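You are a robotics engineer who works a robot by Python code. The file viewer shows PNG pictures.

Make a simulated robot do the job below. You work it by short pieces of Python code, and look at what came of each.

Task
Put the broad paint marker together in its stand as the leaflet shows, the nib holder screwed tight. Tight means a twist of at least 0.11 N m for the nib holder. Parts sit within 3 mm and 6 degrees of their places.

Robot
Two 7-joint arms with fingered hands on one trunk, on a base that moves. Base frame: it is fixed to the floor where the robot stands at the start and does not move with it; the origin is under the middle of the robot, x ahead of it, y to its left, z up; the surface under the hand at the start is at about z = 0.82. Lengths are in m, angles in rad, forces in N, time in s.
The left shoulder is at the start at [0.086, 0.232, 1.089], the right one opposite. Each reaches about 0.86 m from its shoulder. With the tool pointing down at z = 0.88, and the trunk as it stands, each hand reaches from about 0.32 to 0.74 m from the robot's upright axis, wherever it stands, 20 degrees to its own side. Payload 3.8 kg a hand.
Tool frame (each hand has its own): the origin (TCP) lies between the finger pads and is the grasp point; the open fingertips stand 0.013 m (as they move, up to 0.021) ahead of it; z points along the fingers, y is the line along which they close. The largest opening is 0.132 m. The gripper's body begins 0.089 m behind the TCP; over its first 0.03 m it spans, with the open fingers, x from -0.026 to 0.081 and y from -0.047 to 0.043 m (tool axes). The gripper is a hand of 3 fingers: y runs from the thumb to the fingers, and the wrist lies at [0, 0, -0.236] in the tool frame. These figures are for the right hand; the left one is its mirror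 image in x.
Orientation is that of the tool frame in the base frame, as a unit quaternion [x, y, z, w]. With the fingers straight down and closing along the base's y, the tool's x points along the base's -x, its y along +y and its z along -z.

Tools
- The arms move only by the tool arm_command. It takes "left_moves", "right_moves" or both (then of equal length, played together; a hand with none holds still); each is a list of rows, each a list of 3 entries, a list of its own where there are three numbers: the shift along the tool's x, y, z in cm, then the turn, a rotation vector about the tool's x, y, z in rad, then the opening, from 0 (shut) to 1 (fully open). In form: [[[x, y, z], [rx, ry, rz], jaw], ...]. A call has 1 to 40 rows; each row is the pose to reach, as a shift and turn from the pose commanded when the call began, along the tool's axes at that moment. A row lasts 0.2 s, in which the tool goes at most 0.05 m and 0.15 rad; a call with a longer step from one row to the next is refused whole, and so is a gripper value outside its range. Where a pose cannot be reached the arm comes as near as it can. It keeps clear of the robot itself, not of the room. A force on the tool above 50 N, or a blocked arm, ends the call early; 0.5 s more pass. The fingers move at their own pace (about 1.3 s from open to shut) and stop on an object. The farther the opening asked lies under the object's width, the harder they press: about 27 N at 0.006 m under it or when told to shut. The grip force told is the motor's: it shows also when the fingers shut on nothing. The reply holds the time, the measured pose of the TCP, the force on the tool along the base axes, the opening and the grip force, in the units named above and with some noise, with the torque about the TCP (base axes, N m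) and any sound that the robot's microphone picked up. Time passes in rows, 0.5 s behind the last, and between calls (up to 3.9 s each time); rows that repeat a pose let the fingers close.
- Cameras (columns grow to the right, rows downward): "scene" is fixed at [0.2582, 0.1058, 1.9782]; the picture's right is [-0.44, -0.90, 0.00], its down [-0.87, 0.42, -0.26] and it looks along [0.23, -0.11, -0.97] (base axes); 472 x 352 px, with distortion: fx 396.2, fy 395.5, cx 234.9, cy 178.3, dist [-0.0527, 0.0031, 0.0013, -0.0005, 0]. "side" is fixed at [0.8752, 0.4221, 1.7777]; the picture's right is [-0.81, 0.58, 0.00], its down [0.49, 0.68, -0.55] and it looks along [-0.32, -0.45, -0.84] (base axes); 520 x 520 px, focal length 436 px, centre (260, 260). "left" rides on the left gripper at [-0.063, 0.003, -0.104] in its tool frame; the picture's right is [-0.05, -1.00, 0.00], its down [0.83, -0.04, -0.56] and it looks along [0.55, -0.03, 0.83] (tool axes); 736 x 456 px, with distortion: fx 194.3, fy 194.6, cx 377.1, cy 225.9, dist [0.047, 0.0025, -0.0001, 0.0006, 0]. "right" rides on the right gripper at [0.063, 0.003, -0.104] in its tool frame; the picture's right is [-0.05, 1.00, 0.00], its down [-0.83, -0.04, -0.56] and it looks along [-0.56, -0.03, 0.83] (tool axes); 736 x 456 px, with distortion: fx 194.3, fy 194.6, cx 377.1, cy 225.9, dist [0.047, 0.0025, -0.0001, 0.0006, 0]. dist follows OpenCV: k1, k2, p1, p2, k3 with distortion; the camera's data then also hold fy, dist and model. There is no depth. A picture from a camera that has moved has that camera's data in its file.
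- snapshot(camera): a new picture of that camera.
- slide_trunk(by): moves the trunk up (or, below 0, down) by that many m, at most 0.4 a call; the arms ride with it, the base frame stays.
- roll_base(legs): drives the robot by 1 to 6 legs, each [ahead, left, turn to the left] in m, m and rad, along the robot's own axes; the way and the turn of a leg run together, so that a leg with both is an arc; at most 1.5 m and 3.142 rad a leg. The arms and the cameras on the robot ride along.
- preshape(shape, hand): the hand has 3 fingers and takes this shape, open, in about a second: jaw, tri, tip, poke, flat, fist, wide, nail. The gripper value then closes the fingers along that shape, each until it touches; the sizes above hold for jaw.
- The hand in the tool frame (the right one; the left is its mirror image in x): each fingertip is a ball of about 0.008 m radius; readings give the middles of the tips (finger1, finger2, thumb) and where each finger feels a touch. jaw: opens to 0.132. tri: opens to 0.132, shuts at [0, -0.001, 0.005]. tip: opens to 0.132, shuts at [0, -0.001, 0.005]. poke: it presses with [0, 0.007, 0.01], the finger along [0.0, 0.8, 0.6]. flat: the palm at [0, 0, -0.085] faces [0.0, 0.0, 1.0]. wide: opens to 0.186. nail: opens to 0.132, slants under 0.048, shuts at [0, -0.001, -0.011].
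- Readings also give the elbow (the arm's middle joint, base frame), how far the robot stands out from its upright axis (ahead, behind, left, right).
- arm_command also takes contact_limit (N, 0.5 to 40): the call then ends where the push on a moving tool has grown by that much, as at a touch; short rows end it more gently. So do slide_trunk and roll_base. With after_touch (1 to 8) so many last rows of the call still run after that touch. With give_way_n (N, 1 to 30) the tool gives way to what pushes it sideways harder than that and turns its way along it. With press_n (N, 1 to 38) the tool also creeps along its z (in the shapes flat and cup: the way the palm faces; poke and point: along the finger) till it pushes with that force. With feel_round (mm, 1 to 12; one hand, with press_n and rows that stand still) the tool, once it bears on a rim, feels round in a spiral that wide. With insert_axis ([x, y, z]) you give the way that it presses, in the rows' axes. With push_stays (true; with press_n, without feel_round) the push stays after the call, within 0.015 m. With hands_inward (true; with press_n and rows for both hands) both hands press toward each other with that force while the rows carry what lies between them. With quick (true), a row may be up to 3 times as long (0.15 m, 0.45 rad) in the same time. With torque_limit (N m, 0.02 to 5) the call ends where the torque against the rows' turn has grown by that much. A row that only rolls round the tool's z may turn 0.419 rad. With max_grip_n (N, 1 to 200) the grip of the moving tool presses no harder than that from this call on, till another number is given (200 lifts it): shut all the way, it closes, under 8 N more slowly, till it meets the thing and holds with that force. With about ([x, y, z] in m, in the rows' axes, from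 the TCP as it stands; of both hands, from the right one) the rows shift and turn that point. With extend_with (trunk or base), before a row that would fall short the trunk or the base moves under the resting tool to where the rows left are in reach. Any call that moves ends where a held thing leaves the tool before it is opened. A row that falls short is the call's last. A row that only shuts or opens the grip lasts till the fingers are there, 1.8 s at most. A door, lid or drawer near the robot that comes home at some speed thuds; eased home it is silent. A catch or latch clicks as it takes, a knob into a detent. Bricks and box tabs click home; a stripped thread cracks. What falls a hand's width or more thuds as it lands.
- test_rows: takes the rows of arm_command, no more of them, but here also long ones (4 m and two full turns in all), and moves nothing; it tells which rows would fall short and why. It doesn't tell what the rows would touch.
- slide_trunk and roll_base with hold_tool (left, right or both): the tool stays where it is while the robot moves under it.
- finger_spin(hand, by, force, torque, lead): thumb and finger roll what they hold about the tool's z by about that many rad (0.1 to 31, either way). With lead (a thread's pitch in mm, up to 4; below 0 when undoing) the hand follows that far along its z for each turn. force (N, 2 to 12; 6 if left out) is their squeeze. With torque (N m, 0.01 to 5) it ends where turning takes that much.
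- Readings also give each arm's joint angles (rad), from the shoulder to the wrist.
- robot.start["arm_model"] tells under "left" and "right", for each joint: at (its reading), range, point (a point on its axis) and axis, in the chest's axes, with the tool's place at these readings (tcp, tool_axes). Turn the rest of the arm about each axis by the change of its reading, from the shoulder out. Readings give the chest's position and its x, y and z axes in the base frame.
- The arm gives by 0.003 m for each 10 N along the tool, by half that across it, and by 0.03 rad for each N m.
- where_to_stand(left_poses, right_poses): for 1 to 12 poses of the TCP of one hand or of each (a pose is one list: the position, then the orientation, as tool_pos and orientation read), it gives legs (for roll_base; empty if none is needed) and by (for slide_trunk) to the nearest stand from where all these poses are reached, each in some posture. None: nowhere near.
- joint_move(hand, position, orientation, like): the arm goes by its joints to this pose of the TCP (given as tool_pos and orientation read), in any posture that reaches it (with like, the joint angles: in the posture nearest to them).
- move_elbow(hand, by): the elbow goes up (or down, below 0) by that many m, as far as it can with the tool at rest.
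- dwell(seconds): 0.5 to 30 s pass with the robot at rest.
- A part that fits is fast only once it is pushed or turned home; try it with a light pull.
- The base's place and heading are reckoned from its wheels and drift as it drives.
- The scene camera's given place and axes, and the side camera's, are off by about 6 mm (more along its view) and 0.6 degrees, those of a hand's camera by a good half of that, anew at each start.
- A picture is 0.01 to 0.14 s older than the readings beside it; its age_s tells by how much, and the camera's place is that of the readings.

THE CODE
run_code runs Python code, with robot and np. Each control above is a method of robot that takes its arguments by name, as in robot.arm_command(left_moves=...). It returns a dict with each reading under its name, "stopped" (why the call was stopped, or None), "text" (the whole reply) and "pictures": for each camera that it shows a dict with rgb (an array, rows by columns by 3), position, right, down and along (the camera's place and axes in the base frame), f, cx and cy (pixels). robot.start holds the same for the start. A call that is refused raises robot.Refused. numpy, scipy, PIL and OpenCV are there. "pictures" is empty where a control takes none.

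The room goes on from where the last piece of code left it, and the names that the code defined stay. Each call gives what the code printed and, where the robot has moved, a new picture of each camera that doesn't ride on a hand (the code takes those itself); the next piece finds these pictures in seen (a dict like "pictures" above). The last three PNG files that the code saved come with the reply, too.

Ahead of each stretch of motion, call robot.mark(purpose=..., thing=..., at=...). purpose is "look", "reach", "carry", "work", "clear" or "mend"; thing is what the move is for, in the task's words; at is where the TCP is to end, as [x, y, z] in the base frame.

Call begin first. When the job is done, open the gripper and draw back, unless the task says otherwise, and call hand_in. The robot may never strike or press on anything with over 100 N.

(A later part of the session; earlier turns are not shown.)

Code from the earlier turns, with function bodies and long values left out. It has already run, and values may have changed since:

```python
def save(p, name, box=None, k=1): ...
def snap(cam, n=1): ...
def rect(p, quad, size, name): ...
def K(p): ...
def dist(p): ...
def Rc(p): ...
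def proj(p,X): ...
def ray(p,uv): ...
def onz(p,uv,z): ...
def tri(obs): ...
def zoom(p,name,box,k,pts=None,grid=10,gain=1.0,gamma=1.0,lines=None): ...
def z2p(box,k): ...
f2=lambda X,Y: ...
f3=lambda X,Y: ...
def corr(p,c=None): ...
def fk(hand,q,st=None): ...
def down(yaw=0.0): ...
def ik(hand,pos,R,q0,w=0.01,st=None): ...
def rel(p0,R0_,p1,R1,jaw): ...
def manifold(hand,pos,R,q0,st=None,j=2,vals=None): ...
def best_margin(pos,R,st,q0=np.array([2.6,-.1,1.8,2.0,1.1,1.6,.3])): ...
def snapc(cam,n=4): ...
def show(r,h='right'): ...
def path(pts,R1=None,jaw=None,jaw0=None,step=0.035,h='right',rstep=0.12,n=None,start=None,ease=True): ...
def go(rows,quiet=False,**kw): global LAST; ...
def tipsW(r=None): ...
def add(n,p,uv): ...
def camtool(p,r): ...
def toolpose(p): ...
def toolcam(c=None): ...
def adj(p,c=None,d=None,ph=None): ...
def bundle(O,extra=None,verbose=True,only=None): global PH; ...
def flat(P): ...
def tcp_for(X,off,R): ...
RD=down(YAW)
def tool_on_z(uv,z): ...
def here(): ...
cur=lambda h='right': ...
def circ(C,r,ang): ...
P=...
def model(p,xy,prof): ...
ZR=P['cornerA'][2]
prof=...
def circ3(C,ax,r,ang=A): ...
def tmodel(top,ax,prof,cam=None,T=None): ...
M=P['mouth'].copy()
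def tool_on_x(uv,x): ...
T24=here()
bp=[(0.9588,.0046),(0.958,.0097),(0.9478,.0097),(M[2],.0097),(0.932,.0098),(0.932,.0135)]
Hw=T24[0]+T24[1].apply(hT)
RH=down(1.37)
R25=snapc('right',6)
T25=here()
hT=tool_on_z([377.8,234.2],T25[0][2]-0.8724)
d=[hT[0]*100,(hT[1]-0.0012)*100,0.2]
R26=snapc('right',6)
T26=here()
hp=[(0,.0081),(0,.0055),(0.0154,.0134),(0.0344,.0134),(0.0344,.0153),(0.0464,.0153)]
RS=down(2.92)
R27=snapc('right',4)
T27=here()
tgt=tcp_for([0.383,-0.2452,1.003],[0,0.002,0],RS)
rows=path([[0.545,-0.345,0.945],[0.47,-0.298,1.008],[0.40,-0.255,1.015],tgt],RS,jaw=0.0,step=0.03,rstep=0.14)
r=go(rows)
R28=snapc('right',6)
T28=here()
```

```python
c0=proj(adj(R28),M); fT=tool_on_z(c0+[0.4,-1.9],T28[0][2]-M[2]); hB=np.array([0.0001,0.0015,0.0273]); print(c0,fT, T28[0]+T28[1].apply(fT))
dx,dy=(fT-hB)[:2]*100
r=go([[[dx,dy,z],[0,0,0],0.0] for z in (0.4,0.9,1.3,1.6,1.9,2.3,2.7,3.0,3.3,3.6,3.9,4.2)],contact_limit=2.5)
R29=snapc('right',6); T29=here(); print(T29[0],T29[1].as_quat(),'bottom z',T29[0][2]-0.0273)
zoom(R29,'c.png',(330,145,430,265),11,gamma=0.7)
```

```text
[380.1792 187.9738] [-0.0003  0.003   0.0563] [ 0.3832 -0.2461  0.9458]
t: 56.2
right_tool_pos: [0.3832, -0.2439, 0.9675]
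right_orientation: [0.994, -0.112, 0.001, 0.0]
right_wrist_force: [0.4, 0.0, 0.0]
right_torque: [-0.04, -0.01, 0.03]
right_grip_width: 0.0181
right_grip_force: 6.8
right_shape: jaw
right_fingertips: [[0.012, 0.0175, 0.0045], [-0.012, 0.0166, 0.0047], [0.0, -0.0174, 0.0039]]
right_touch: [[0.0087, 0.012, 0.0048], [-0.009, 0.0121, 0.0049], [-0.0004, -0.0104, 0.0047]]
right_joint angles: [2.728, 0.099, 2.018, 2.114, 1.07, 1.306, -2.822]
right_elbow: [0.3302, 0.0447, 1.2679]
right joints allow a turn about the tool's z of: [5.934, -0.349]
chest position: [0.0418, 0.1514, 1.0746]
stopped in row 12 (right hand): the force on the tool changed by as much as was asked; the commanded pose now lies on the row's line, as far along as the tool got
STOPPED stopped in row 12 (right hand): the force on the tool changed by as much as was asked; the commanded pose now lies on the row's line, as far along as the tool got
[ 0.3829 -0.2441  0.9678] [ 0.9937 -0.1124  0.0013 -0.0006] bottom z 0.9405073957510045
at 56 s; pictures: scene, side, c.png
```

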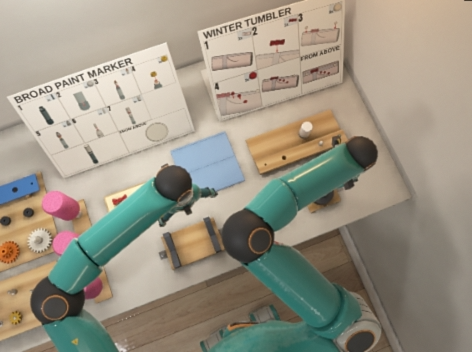

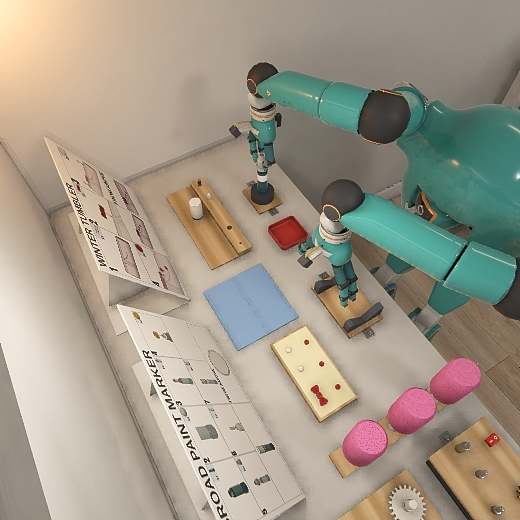

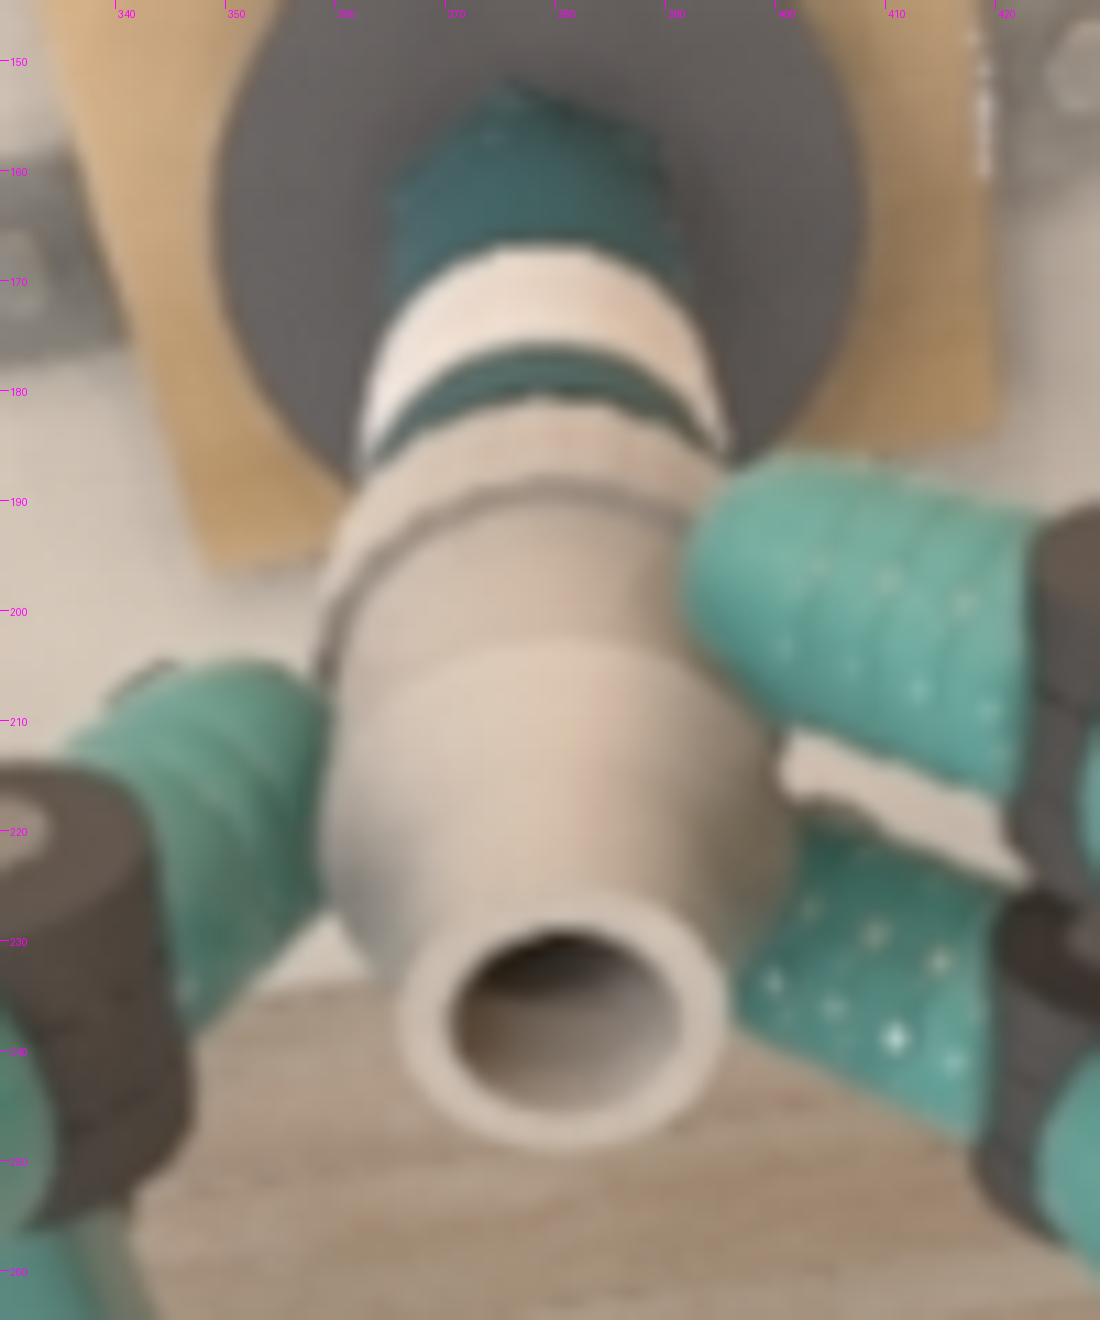

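```python
def spin(total,step=0.32):
    n=int(np.ceil(abs(total)/step))+1
    w=np.ones(n); w[0]=w[-1]=0.5; return np.cumsum(w)/w.sum()*total
robot.mark(purpose='work',thing='nib holder',at=[0.383,-0.245,0.961])
rows=[[[0,0,0],[0,0,float(a)],0.0] for a in spin(5.6)]
try:
    print(robot.test_rows(right_moves=rows,about=[0,0.0016,0])['text'])
except Exception as e: print('EXC',e)
try:
    r=go(rows,about=[0,0.0016,0],press_n=2.5,torque_limit=0.1)
except robot.Refused as e: print('REFUSED',e)
R30=snapc('right',6); T30=here(); print(T30[0],T30[1].as_quat(),'bottom z',T30[0][2]-0.0273)
zoom(R30,'c.png',(330,145,430,265),11,gamma=0.7)
```

```text
every row is in reach
right fingertips at the last pose, as now bent (base frame): [[0.4, -0.254, 0.962], [0.379, -0.265, 0.962], [0.374, -0.228, 0.963]]
t: 60.5
right_tool_pos: [0.3835, -0.2444, 0.9648]
right_orientation: [0.974, 0.227, 0.0, -0.001]
right_wrist_force: [-1.5, -0.5, 2.0]
right_torque: [0.05, 0.0, -0.01]
right_grip_width: 0.0181
right_grip_force: 7.4
right_shape: jaw
right_fingertips: [[0.012, 0.0175, 0.0045], [-0.012, 0.0166, 0.0047], [0.0, -0.0174, 0.0039]]
right_touch: [[0.008, 0.0116, 0.0053], [-0.0087, 0.0124, 0.0055], [0.0003, -0.0108, 0.0041]]
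right_joint angles: [2.059, 0.01, 1.372, 2.121, 1.384, 1.998, 2.532]
right_elbow: [0.3964, 0.0273, 1.0733]
right joints allow a turn about the tool's z of: [0.349, -5.934]
chest position: [0.0417, 0.1514, 1.0746]
[ 0.3835 -0.2451  0.9648] [ 0.9741  0.2263  0.0006 -0.0012] bottom z 0.9375071549783217
at 61 s; pictures: scene, side, c.png
```

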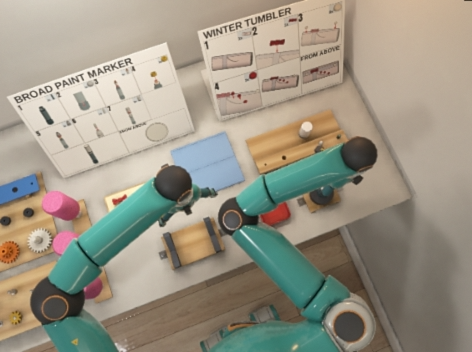

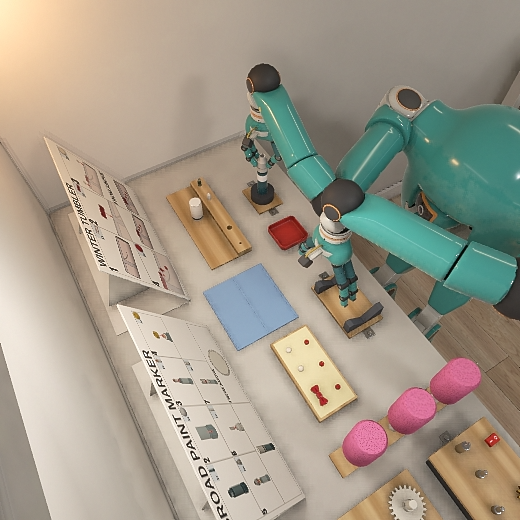

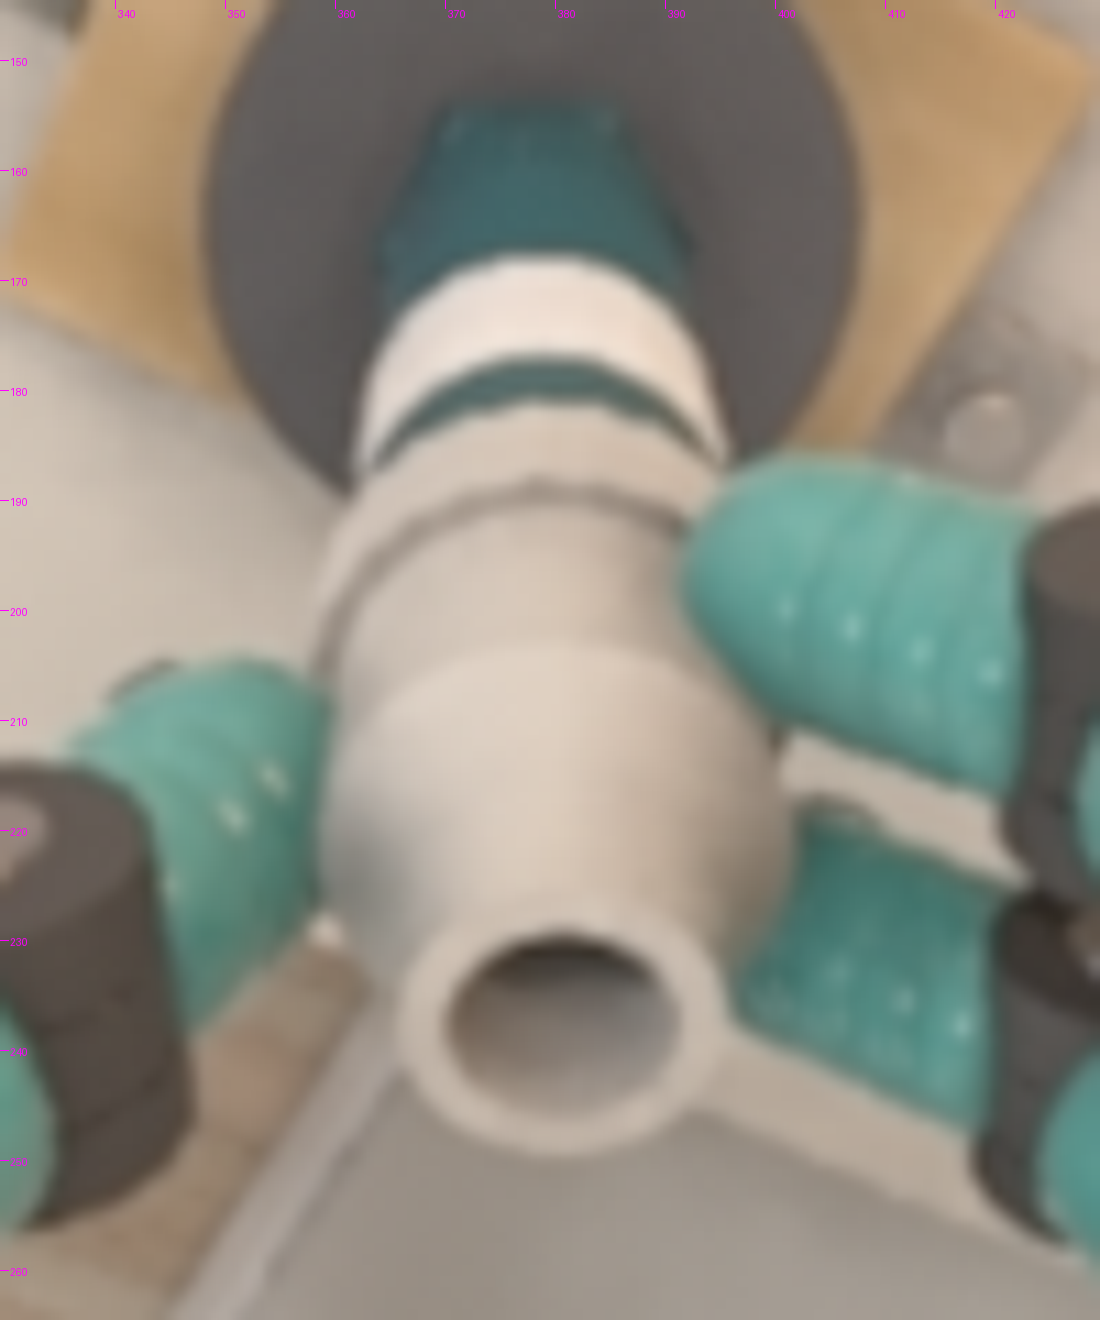

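```python
AB=[0,0.0016,0]
def rewind(total=5.6,dz=-0.07,grip=7):
    rows=[[[0,0,0],[0,0,0],0.24]]+[[[0,0,0],[0,0,float(a)],0.24] for a in spin(-total,0.4)]+[[[0,0,0],[0,0,-total],0.24],[[0,0,0],[0,0,-total],0.0]]
    return go(rows,about=AB,max_grip_n=grip)
r=rewind()
R31=snapc('right',4); T31=here(); print(T31[0],T31[1].as_quat())
zoom(R31,'a.png',(330,145,430,265),10,gamma=0.7)
```

```text
t: 66.1
right_tool_pos: [0.3846, -0.2421, 0.9647]
right_orientation: [0.994, -0.113, -0.001, 0.0]
right_wrist_force: [-0.3, 0.5, -1.0]
right_mean force: [-0.12, -0.19, 0.02]
right_torque: [0.02, 0.03, 0.0]
right_grip_width: 0.0197
right_grip_force: 7.4
right_shape: jaw
right_fingertips: [[0.012, 0.0175, 0.0045], [-0.012, 0.018, 0.0048], [0.0, -0.0174, 0.0039]]
right_touch: [[0.0066, 0.013, 0.0061], [-0.0078, 0.0125, 0.0056], [0.0008, -0.0109, 0.0042]]
right_joint angles: [2.766, 0.119, 2.065, 2.115, 1.042, 1.257, -2.791]
right_elbow: [0.3271, 0.0384, 1.2784]
right joints allow a turn about the tool's z of: [5.934, -0.349]
chest position: [0.042, 0.1513, 1.0741]
[ 0.3837 -0.2426  0.9643] [ 0.9936 -0.113  -0.0009 -0.0006]
at 66 s; pictures: scene, side, a.png
```

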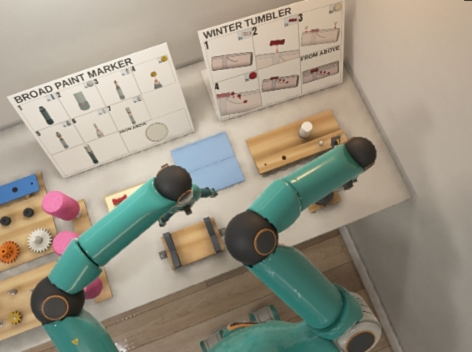

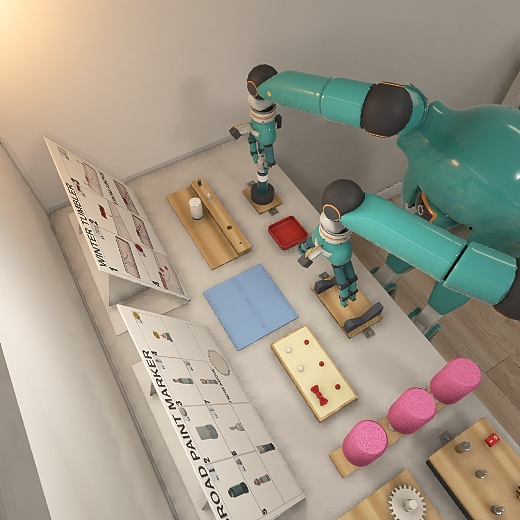

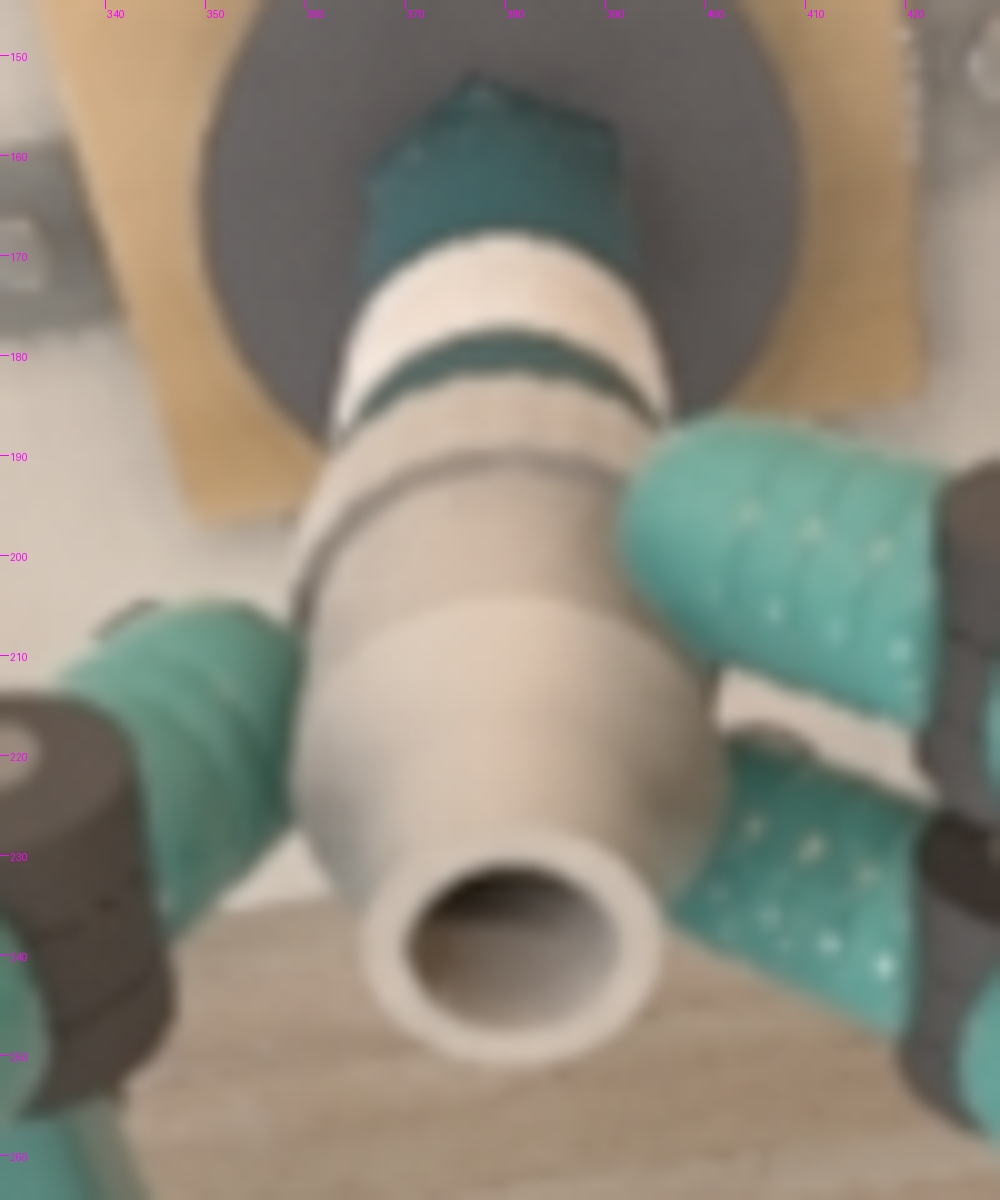

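```python
def stroke(total=5.6,step=0.28,tl=0.08,press=2.5,**kw):
    rows=[[[0,0,0],[0,0,float(a)],0.0] for a in spin(total,step)]
    return go(rows,about=AB,press_n=press,torque_limit=tl,**kw)
r=stroke()
R32=snapc('right',4); T32=here(); print(T32[0],T32[1].as_quat())
zoom(R32,'a.png',(330,145,430,265),10,gamma=0.7)
```

```text
t: 70.8
right_tool_pos: [0.3828, -0.243, 0.9619]
right_orientation: [0.974, 0.225, 0.0, -0.001]
right_wrist_force: [-0.7, -0.5, 1.2]
right_torque: [-0.03, -0.01, 0.02]
right_grip_width: 0.0201
right_grip_force: 7.3
right_shape: jaw
right_fingertips: [[0.012, 0.0175, 0.0045], [-0.012, 0.018, 0.0048], [0.0, -0.0174, 0.0039]]
right_touch: [[0.007, 0.0125, 0.0058], [-0.0084, 0.0132, 0.0049], [0.001, -0.0112, 0.0044]]
right_joint angles: [2.084, 0.0, 1.405, 2.129, 1.381, 1.963, 2.541]
right_elbow: [0.393, 0.031, 1.0778]
right joints allow a turn about the tool's z of: [0.349, -5.934]
chest position: [0.0418, 0.1513, 1.0741]
[ 0.3831 -0.2438  0.9616] [ 0.9743  0.2251  0.0006 -0.001 ]
at 71 s; pictures: scene, side, a.png
```

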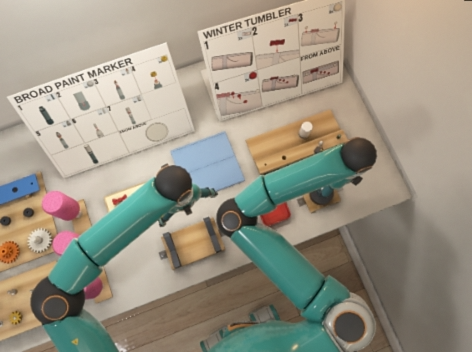

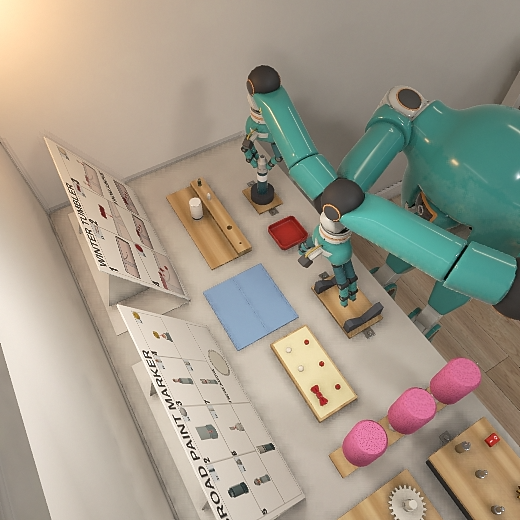

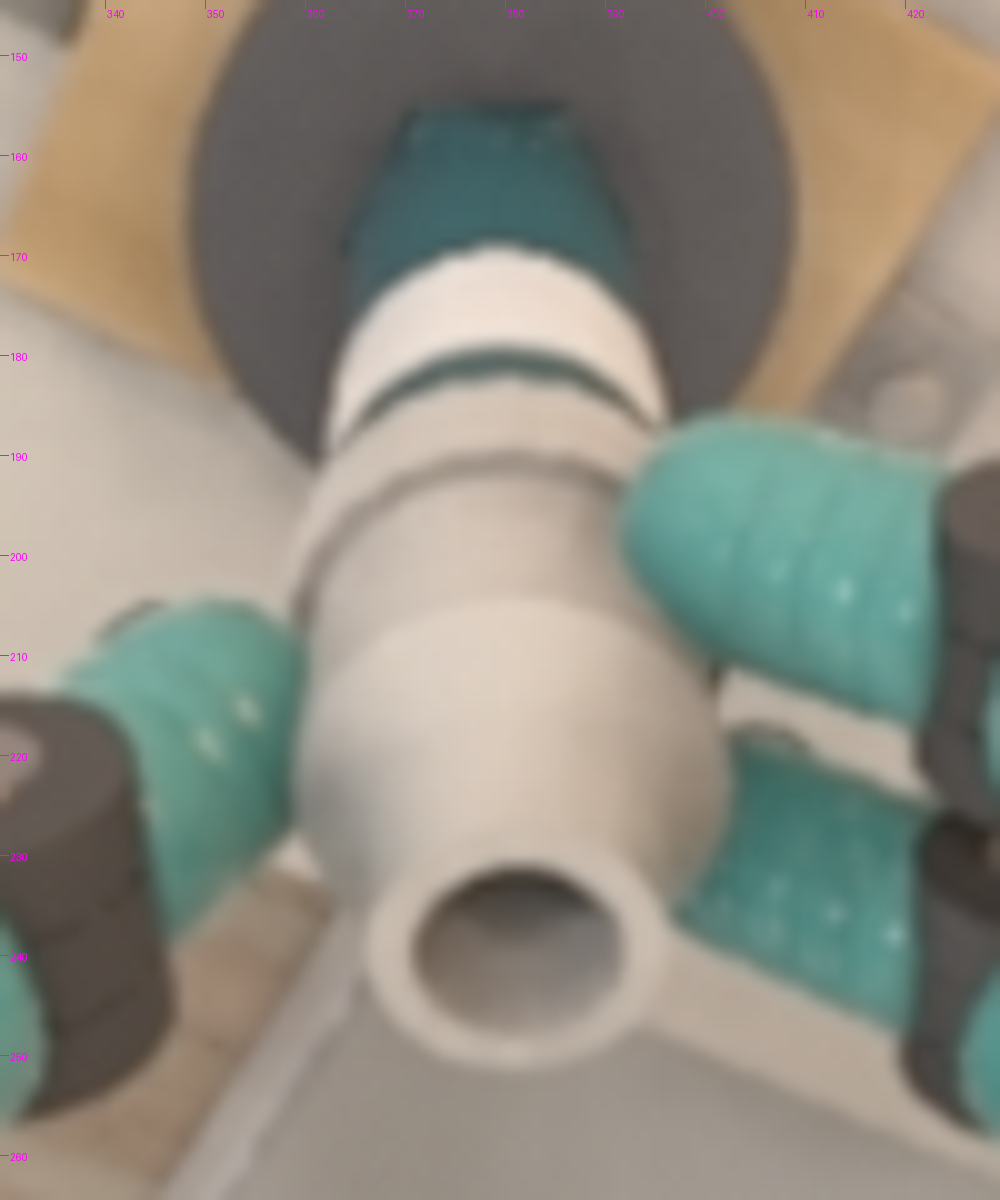

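```python
r=rewind(); print('-----')
r=stroke(step=0.18,tl=0.08)
R33=snapc('right',4); T33=here(); print(T33[0],T33[1].as_quat())
zoom(R33,'a.png',(330,145,430,265),10,gamma=0.7)
```

```text
t: 76.5
right_tool_pos: [0.3834, -0.2427, 0.9594]
right_orientation: [0.993, -0.114, 0.0, -0.001]
right_wrist_force: [0.8, 0.4, 0.5]
right_mean force: [-0.02, -0.35, -0.05]
right_torque: [-0.01, 0.02, 0.0]
right_grip_width: 0.0191
right_grip_force: 6.7
right_shape: jaw
right_fingertips: [[0.012, 0.0175, 0.0045], [-0.012, 0.018, 0.0048], [0.0, -0.0174, 0.0039]]
right_touch: [[0.0076, 0.0136, 0.0062], [-0.0078, 0.0132, 0.0058], [-0.0013, -0.011, 0.0036]]
right_joint angles: [2.773, 0.122, 2.077, 2.119, 1.044, 1.243, -2.789]
right_elbow: [0.3233, 0.0374, 1.2789]
right joints allow a turn about the tool's z of: [5.934, -0.349]
chest position: [0.0428, 0.1515, 1.073]
-----
t: 83.5
right_tool_pos: [0.3821, -0.2435, 0.9561]
right_orientation: [0.974, 0.224, -0.002, 0.001]
right_wrist_force: [1.5, -0.8, 2.8]
right_torque: [0.01, -0.03, 0.0]
right_grip_width: 0.0187
right_grip_force: 7.1
right_shape: jaw
right_fingertips: [[0.0116, 0.0153, 0.0049], [-0.012, 0.0175, 0.0054], [0.0, -0.0174, 0.0039]]
right_touch: [[0.0084, 0.0132, 0.0063], [-0.0074, 0.0137, 0.0063], [-0.0015, -0.0121, 0.0038]]
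right_joint angles: [2.093, -0.01, 1.417, 2.133, 1.381, 1.946, 2.55]
right_elbow: [0.3952, 0.0342, 1.079]
right joints allow a turn about the tool's z of: [0.349, -5.934]
chest position: [0.0427, 0.1516, 1.073]
[ 0.3831 -0.2434  0.9559] [ 0.9744  0.2249 -0.0018  0.0014]
at 84 s; pictures: scene, side, a.png
```

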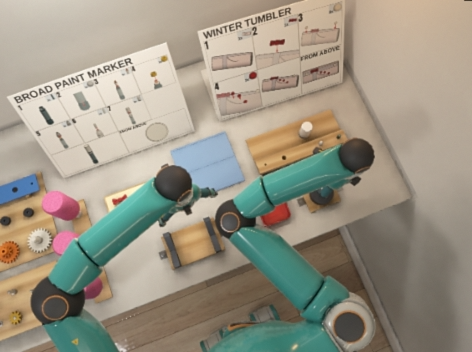

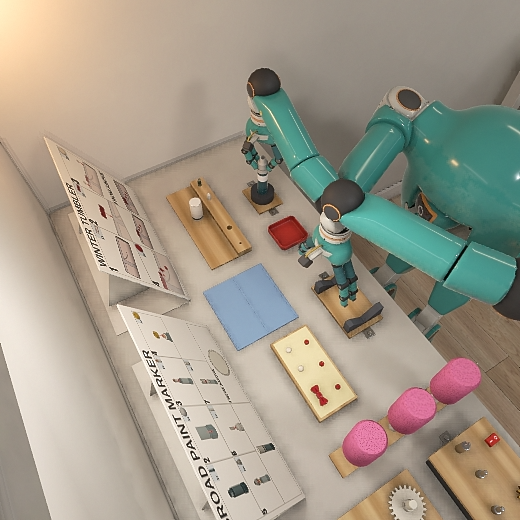

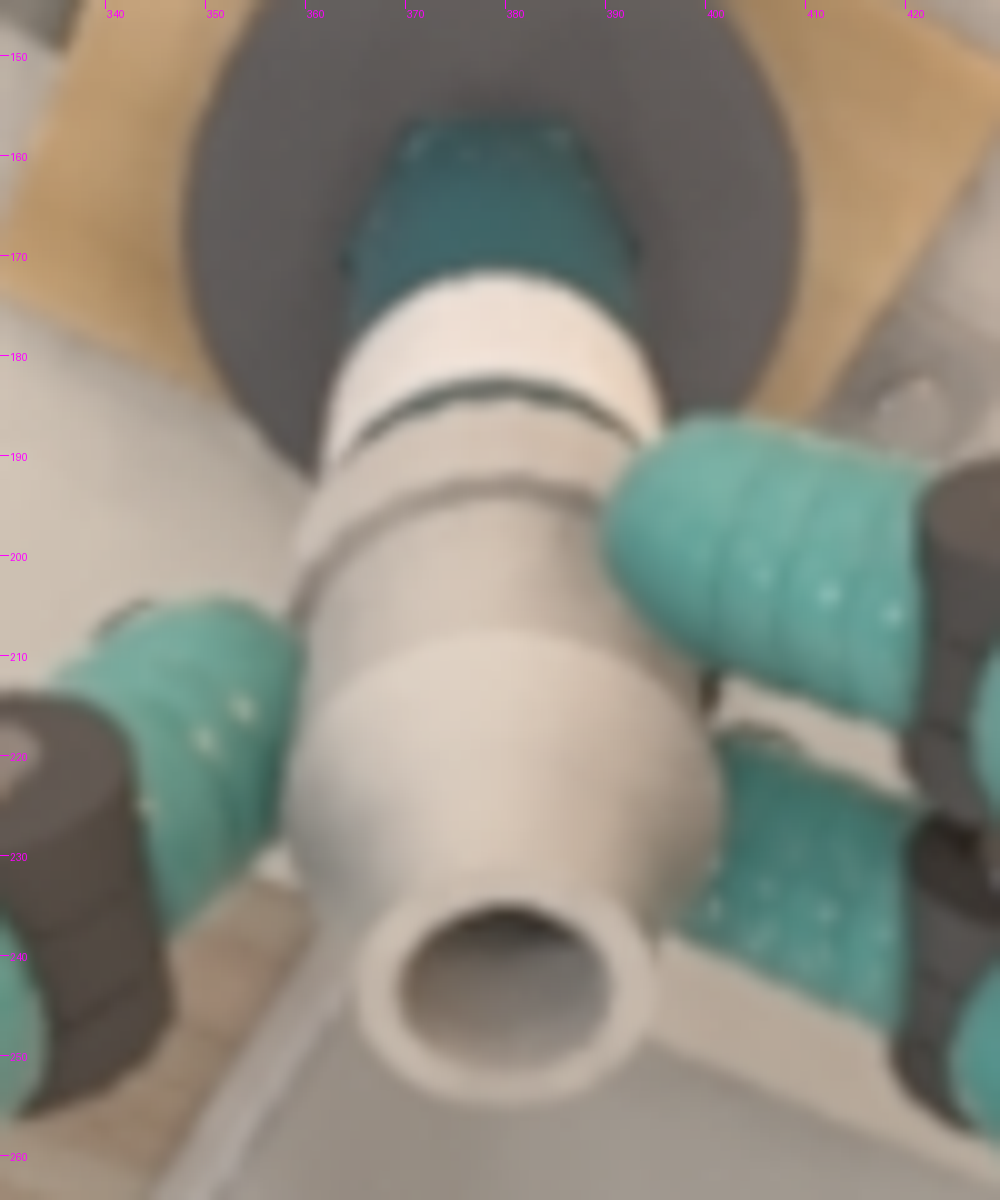

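```python
def rewind(total=5.6,dz=0.0,grip=7):
    a=spin(-total,0.4)
    rows=[[[0,0,0],[0,0,0],0.24],[[0,0,dz],[0,0,0],0.24]]+[[[0,0,dz],[0,0,float(x)],0.24] for x in a]+[[[0,0,dz],[0,0,-total],0.24],[[0,0,dz],[0,0,-total],0.0]]
    return go(rows,about=AB,max_grip_n=grip)
r=rewind(4.0,-0.5); print('-----')
r=stroke(total=4.0,step=0.11,tl=0.09,press=2.0)
R34=snapc('right',4); T34=here(); print(T34[0],T34[1].as_quat())
zoom(R34,'a.png',(330,145,430,265),10,gamma=0.7)
```

```text
t: 88.5
right_tool_pos: [0.3865, -0.2435, 0.9612]
right_orientation: [-0.609, 0.793, 0.003, 0.0]
right_wrist_force: [0.1, -0.2, -0.2]
right_mean force: [-0.05, -0.16, 0.11]
right_torque: [0.0, 0.01, 0.02]
right_grip_width: 0.0161
right_grip_force: 5.3
right_shape: jaw
right_fingertips: [[0.0118, 0.0189, 0.0063], [-0.012, 0.0175, 0.0054], [0.0004, -0.0163, 0.0047]]
right_touch: [[0.0086, 0.0143, 0.0055], [-0.0066, 0.0139, 0.0046], [0.0006, -0.0113, 0.0053]]
right_joint angles: [2.663, 0.073, 1.972, 2.11, 1.117, 1.363, -1.246]
right_elbow: [0.3412, 0.0482, 1.2459]
right joints allow a turn about the tool's z of: [4.363, -1.92]
chest position: [0.0428, 0.1515, 1.0735]
-----
t: 93.0
right_tool_pos: [0.3825, -0.245, 0.9597]
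right_orientation: [0.326, 0.945, 0.001, 0.001]
right_wrist_force: [-0.4, -0.7, 0.4]
right_torque: [-0.04, 0.04, 0.04]
right_grip_width: 0.017
right_grip_force: 6.1
right_shape: jaw
right_fingertips: [[0.0118, 0.0189, 0.0063], [-0.0118, 0.0152, 0.0045], [-0.0003, -0.0173, 0.0033]]
right_touch: [[0.0085, 0.014, 0.0059], [-0.0069, 0.0117, 0.0049], [0.0011, -0.0108, 0.0038]]
right_joint angles: [2.389, -0.003, 1.702, 2.131, 1.264, 1.644, 0.599]
right_elbow: [0.3711, 0.0513, 1.1669]
right joints allow a turn about the tool's z of: [2.443, -3.84]
chest position: [0.0427, 0.1513, 1.0735]
stopped in row 20 (right hand): the torque grew by the amount asked; the commanded pose is now the measured one
STOPPED stopped in row 20 (right hand): the torque grew by the amount asked; the commanded pose is now the measured one
[ 0.3831 -0.2454  0.9587] [0.326  0.9454 0.0008 0.0009]
at 93 s; pictures: scene, side, a.png
```

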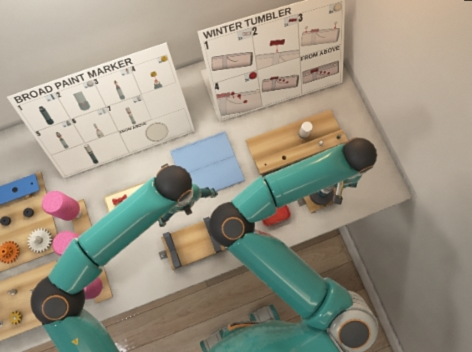

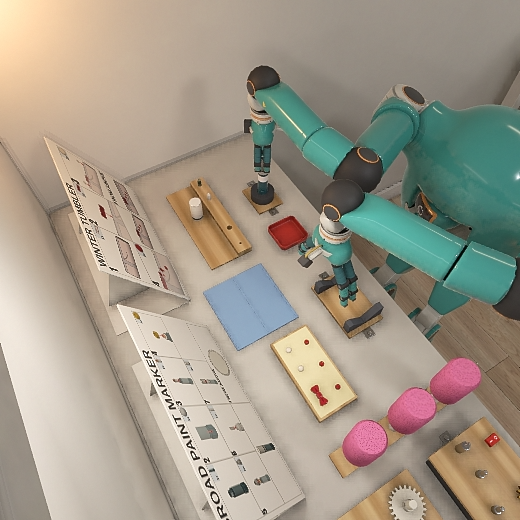

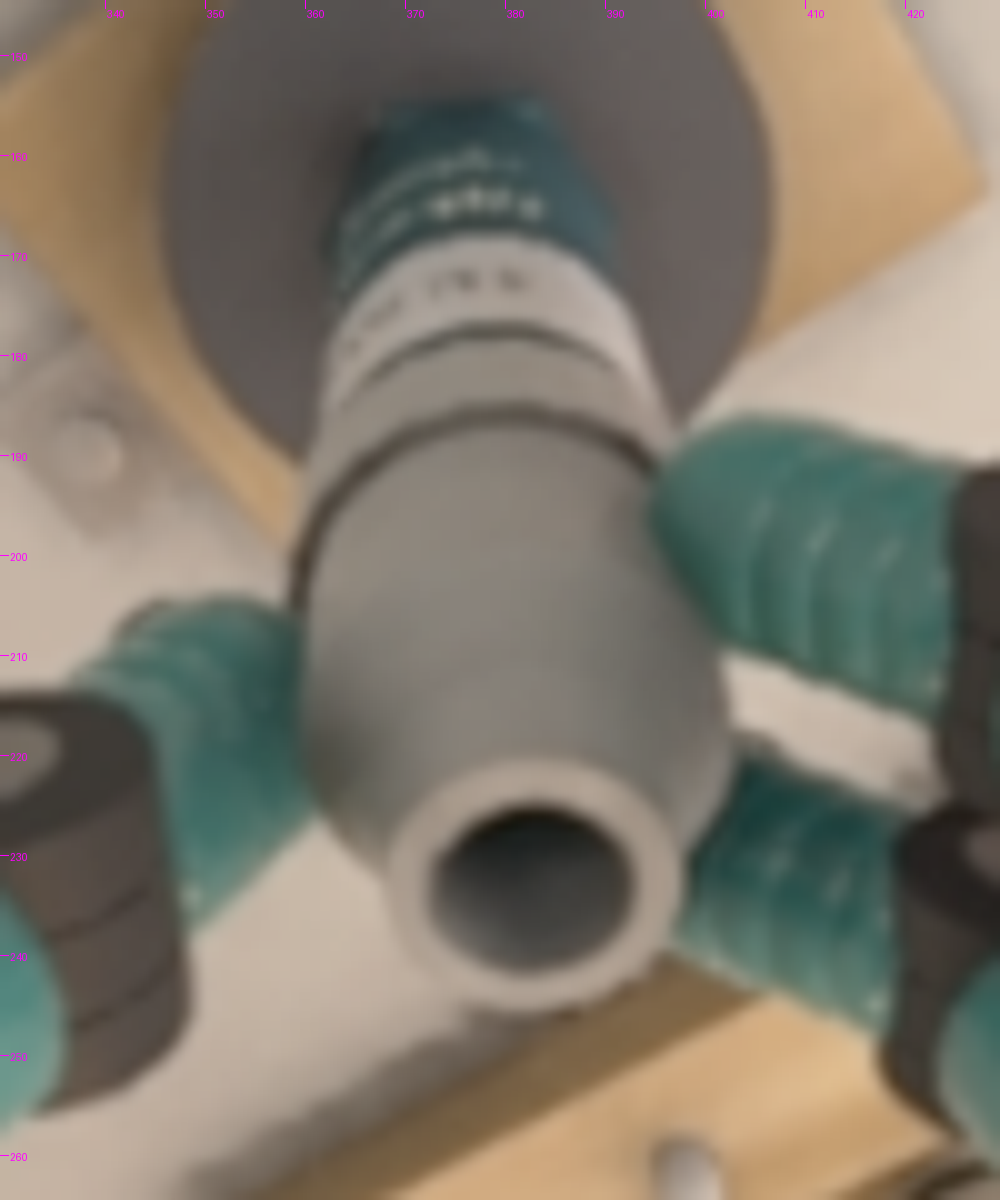

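```python
r=go([[[0,0,0],[0,0,0],0.0]]*2,max_grip_n=14); print('-----')
y0=here()[1]
rows=[[[0,0,0],[0,0,0.025*(i+1)],0.0] for i in range(32)]
r=go(rows,about=[0,0.002,0],torque_limit=0.14)
R35=snapc('right',4); T35=here(); print(T35[0],'turned',(y0.inv()*T35[1]).as_rotvec())
zoom(R35,'a.png',(330,145,430,265),10,gamma=0.7)
```

```text
t: 93.5
right_tool_pos: [0.3826, -0.245, 0.9596]
right_orientation: [0.326, 0.945, 0.001, 0.002]
right_wrist_force: [0.5, -0.8, 0.7]
right_mean force: [0.2, -1.15, 0.0]
right_torque: [0.02, -0.02, 0.03]
right_grip_width: 0.017
right_grip_force: 13.6
right_shape: jaw
right_fingertips: [[0.0118, 0.0189, 0.0063], [-0.0118, 0.0152, 0.0045], [-0.0003, -0.0173, 0.0033]]
right_touch: [[0.0078, 0.0134, 0.0056], [-0.0069, 0.0122, 0.0055], [0.0014, -0.01, 0.0047]]
right_joint angles: [2.389, -0.003, 1.702, 2.131, 1.264, 1.642, 0.597]
right_elbow: [0.3711, 0.0513, 1.1669]
right joints allow a turn about the tool's z of: [2.443, -3.84]
chest position: [0.0427, 0.1514, 1.0735]
-----
t: 98.9
right_tool_pos: [0.3813, -0.244, 0.9594]
right_orientation: [0.477, 0.879, 0.003, 0.001]
right_wrist_force: [-0.3, -1.5, 0.5]
right_torque: [-0.02, 0.01, 0.19]
right_grip_width: 0.0162
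right_grip_force: 13.9
right_shape: jaw
right_fingertips: [[0.0118, 0.0189, 0.0063], [-0.0118, 0.0152, 0.0045], [-0.0003, -0.0173, 0.0033]]
right_touch: [[0.0083, 0.0143, 0.0046], [-0.0066, 0.0122, 0.0044], [0.0015, -0.0105, 0.0043]]
right_joint angles: [2.349, -0.007, 1.662, 2.135, 1.281, 1.686, 0.911]
right_elbow: [0.3766, 0.052, 1.1512]
right joints allow a turn about the tool's z of: [2.094, -4.189]
chest position: [0.0427, 0.1513, 1.0735]
stopped in row 15 (right hand): the torque grew by the amount asked; the commanded pose is now the measured one
STOPPED stopped in row 15 (right hand): the torque grew by the amount asked; the commanded pose is now the measured one
[ 0.3821 -0.2444  0.9588] turned [-0.0033  0.0024  0.3313]
at 99 s; pictures: scene, side, a.png
```

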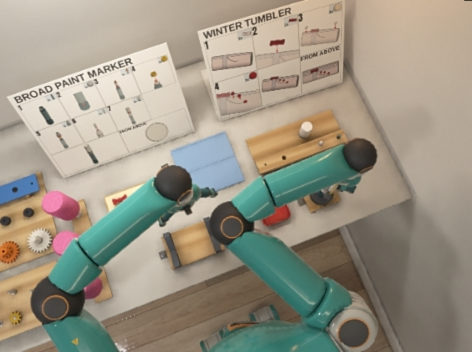

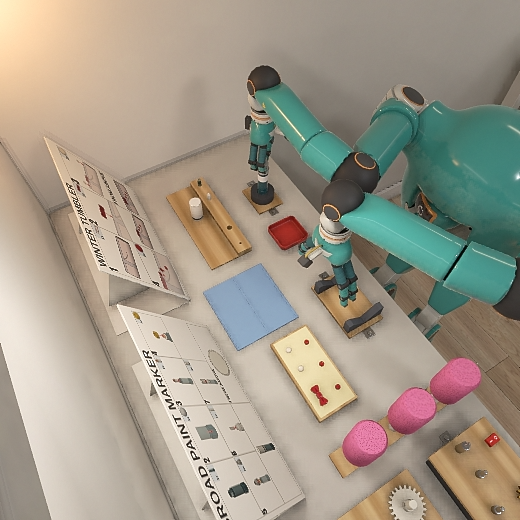

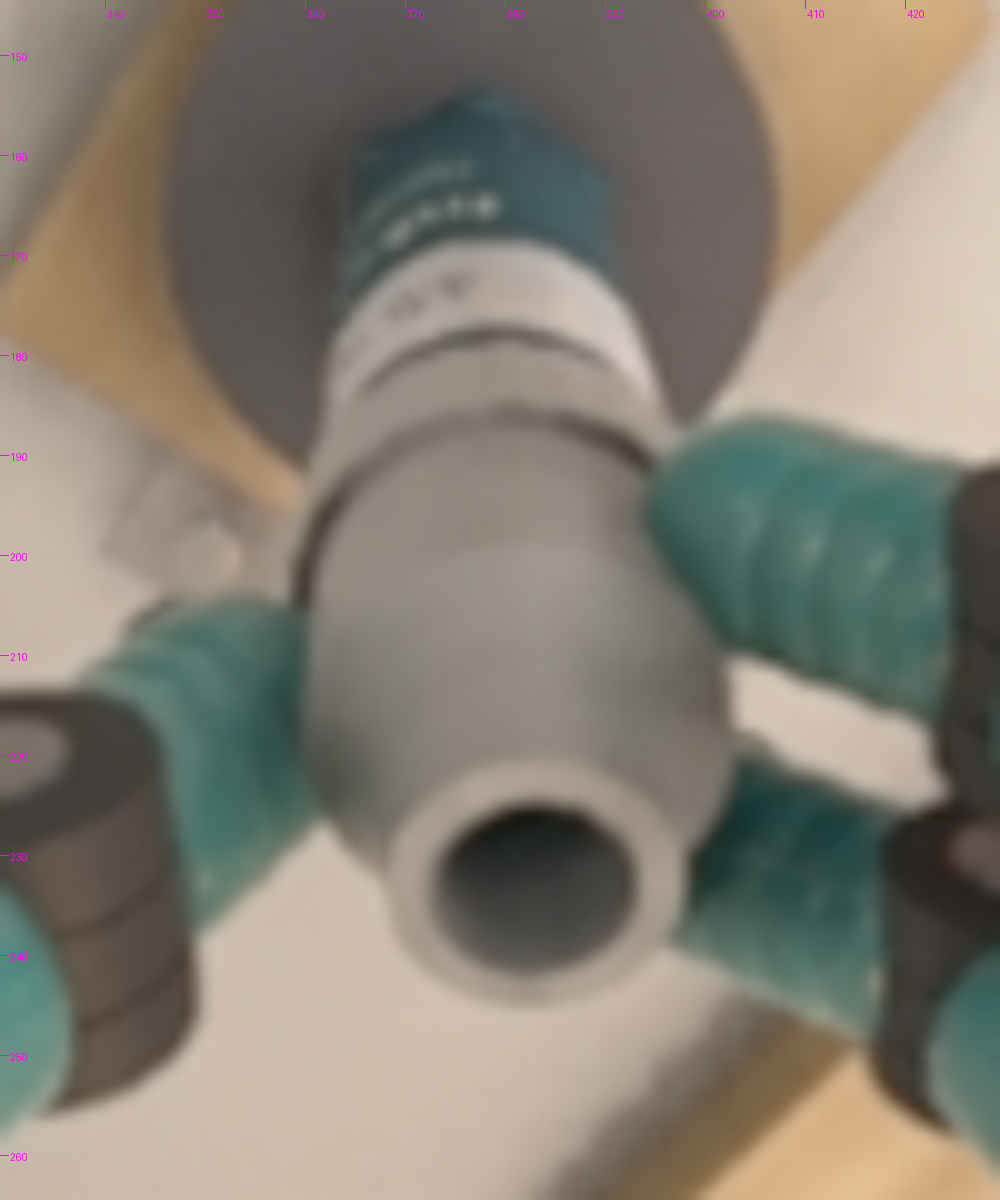

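```python
robot.mark(purpose='clear',thing='nib holder',at=[0.382,-0.244,1.0])
r=go([[[0,0,0],[0,0,0],0.24]]+[[[0,0,-z],[0,0,0.0],0.24] for z in (0.8,2.4,4.0)],quiet=True)
R36=snapc('right',6); T36=here(); print(T36[0],T36[1].as_quat())
zoom(R36,'a.png',(335,135,425,235),11,gamma=0.7)
N=P['nib_top']
tgt=tcp_for([N[0],N[1],0.882],[0.006,0.0,0],RD)
robot.mark(purpose='reach',thing='nib',at=[float(tgt[0]),float(tgt[1]),0.859])
rows=path([[0.43,-0.272,1.0],[0.505,-0.31,0.935],tgt],RD,jaw=0.17,jaw0=0.24,step=0.03)
r=go(rows)
R37=snapc('right',6); T37=here(); print(T37[0],T37[1].as_quat(),tgt)
prof['nib']=[(ZR,.005),(0.856,.005),(0.861,.002)]
zoom(R37,'b.png',(335,160,425,240),13,gamma=0.8,lines=model(R37,N,prof['nib']))
save(R37,'r.png',k=2)
```

```text
[ 0.3824 -0.2445  0.9988] [0.4792 0.8777 0.0026 0.0019]
t: 103.5
right_tool_pos: [0.5224, -0.318, 0.8823]
right_orientation: [0.051, 0.999, 0.002, 0.0]
right_wrist_force: [0.2, -0.5, -0.8]
right_torque: [0.0, -0.01, 0.01]
right_grip_width: 0.0243
right_grip_force: 0.1
right_shape: jaw
right_fingertips: [[0.0117, 0.0203, 0.0058], [-0.0119, 0.0184, 0.0053], [0.0005, -0.0201, 0.0035]]
right_joint angles: [2.211, 0.262, 1.885, 1.508, 1.438, 1.543, 0.387]
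right_elbow: [0.4084, -0.0415, 1.1234]
right joints allow a turn about the tool's z of: [2.618, -3.665]
chest position: [0.0436, 0.1515, 1.0709]
[ 0.5224 -0.3172  0.8823] [0.0506 0.9987 0.0014 0.0004] [ 0.524  -0.3183  0.882 ]
at 104 s; pictures: scene, side, a.png, b.png, r.png
```

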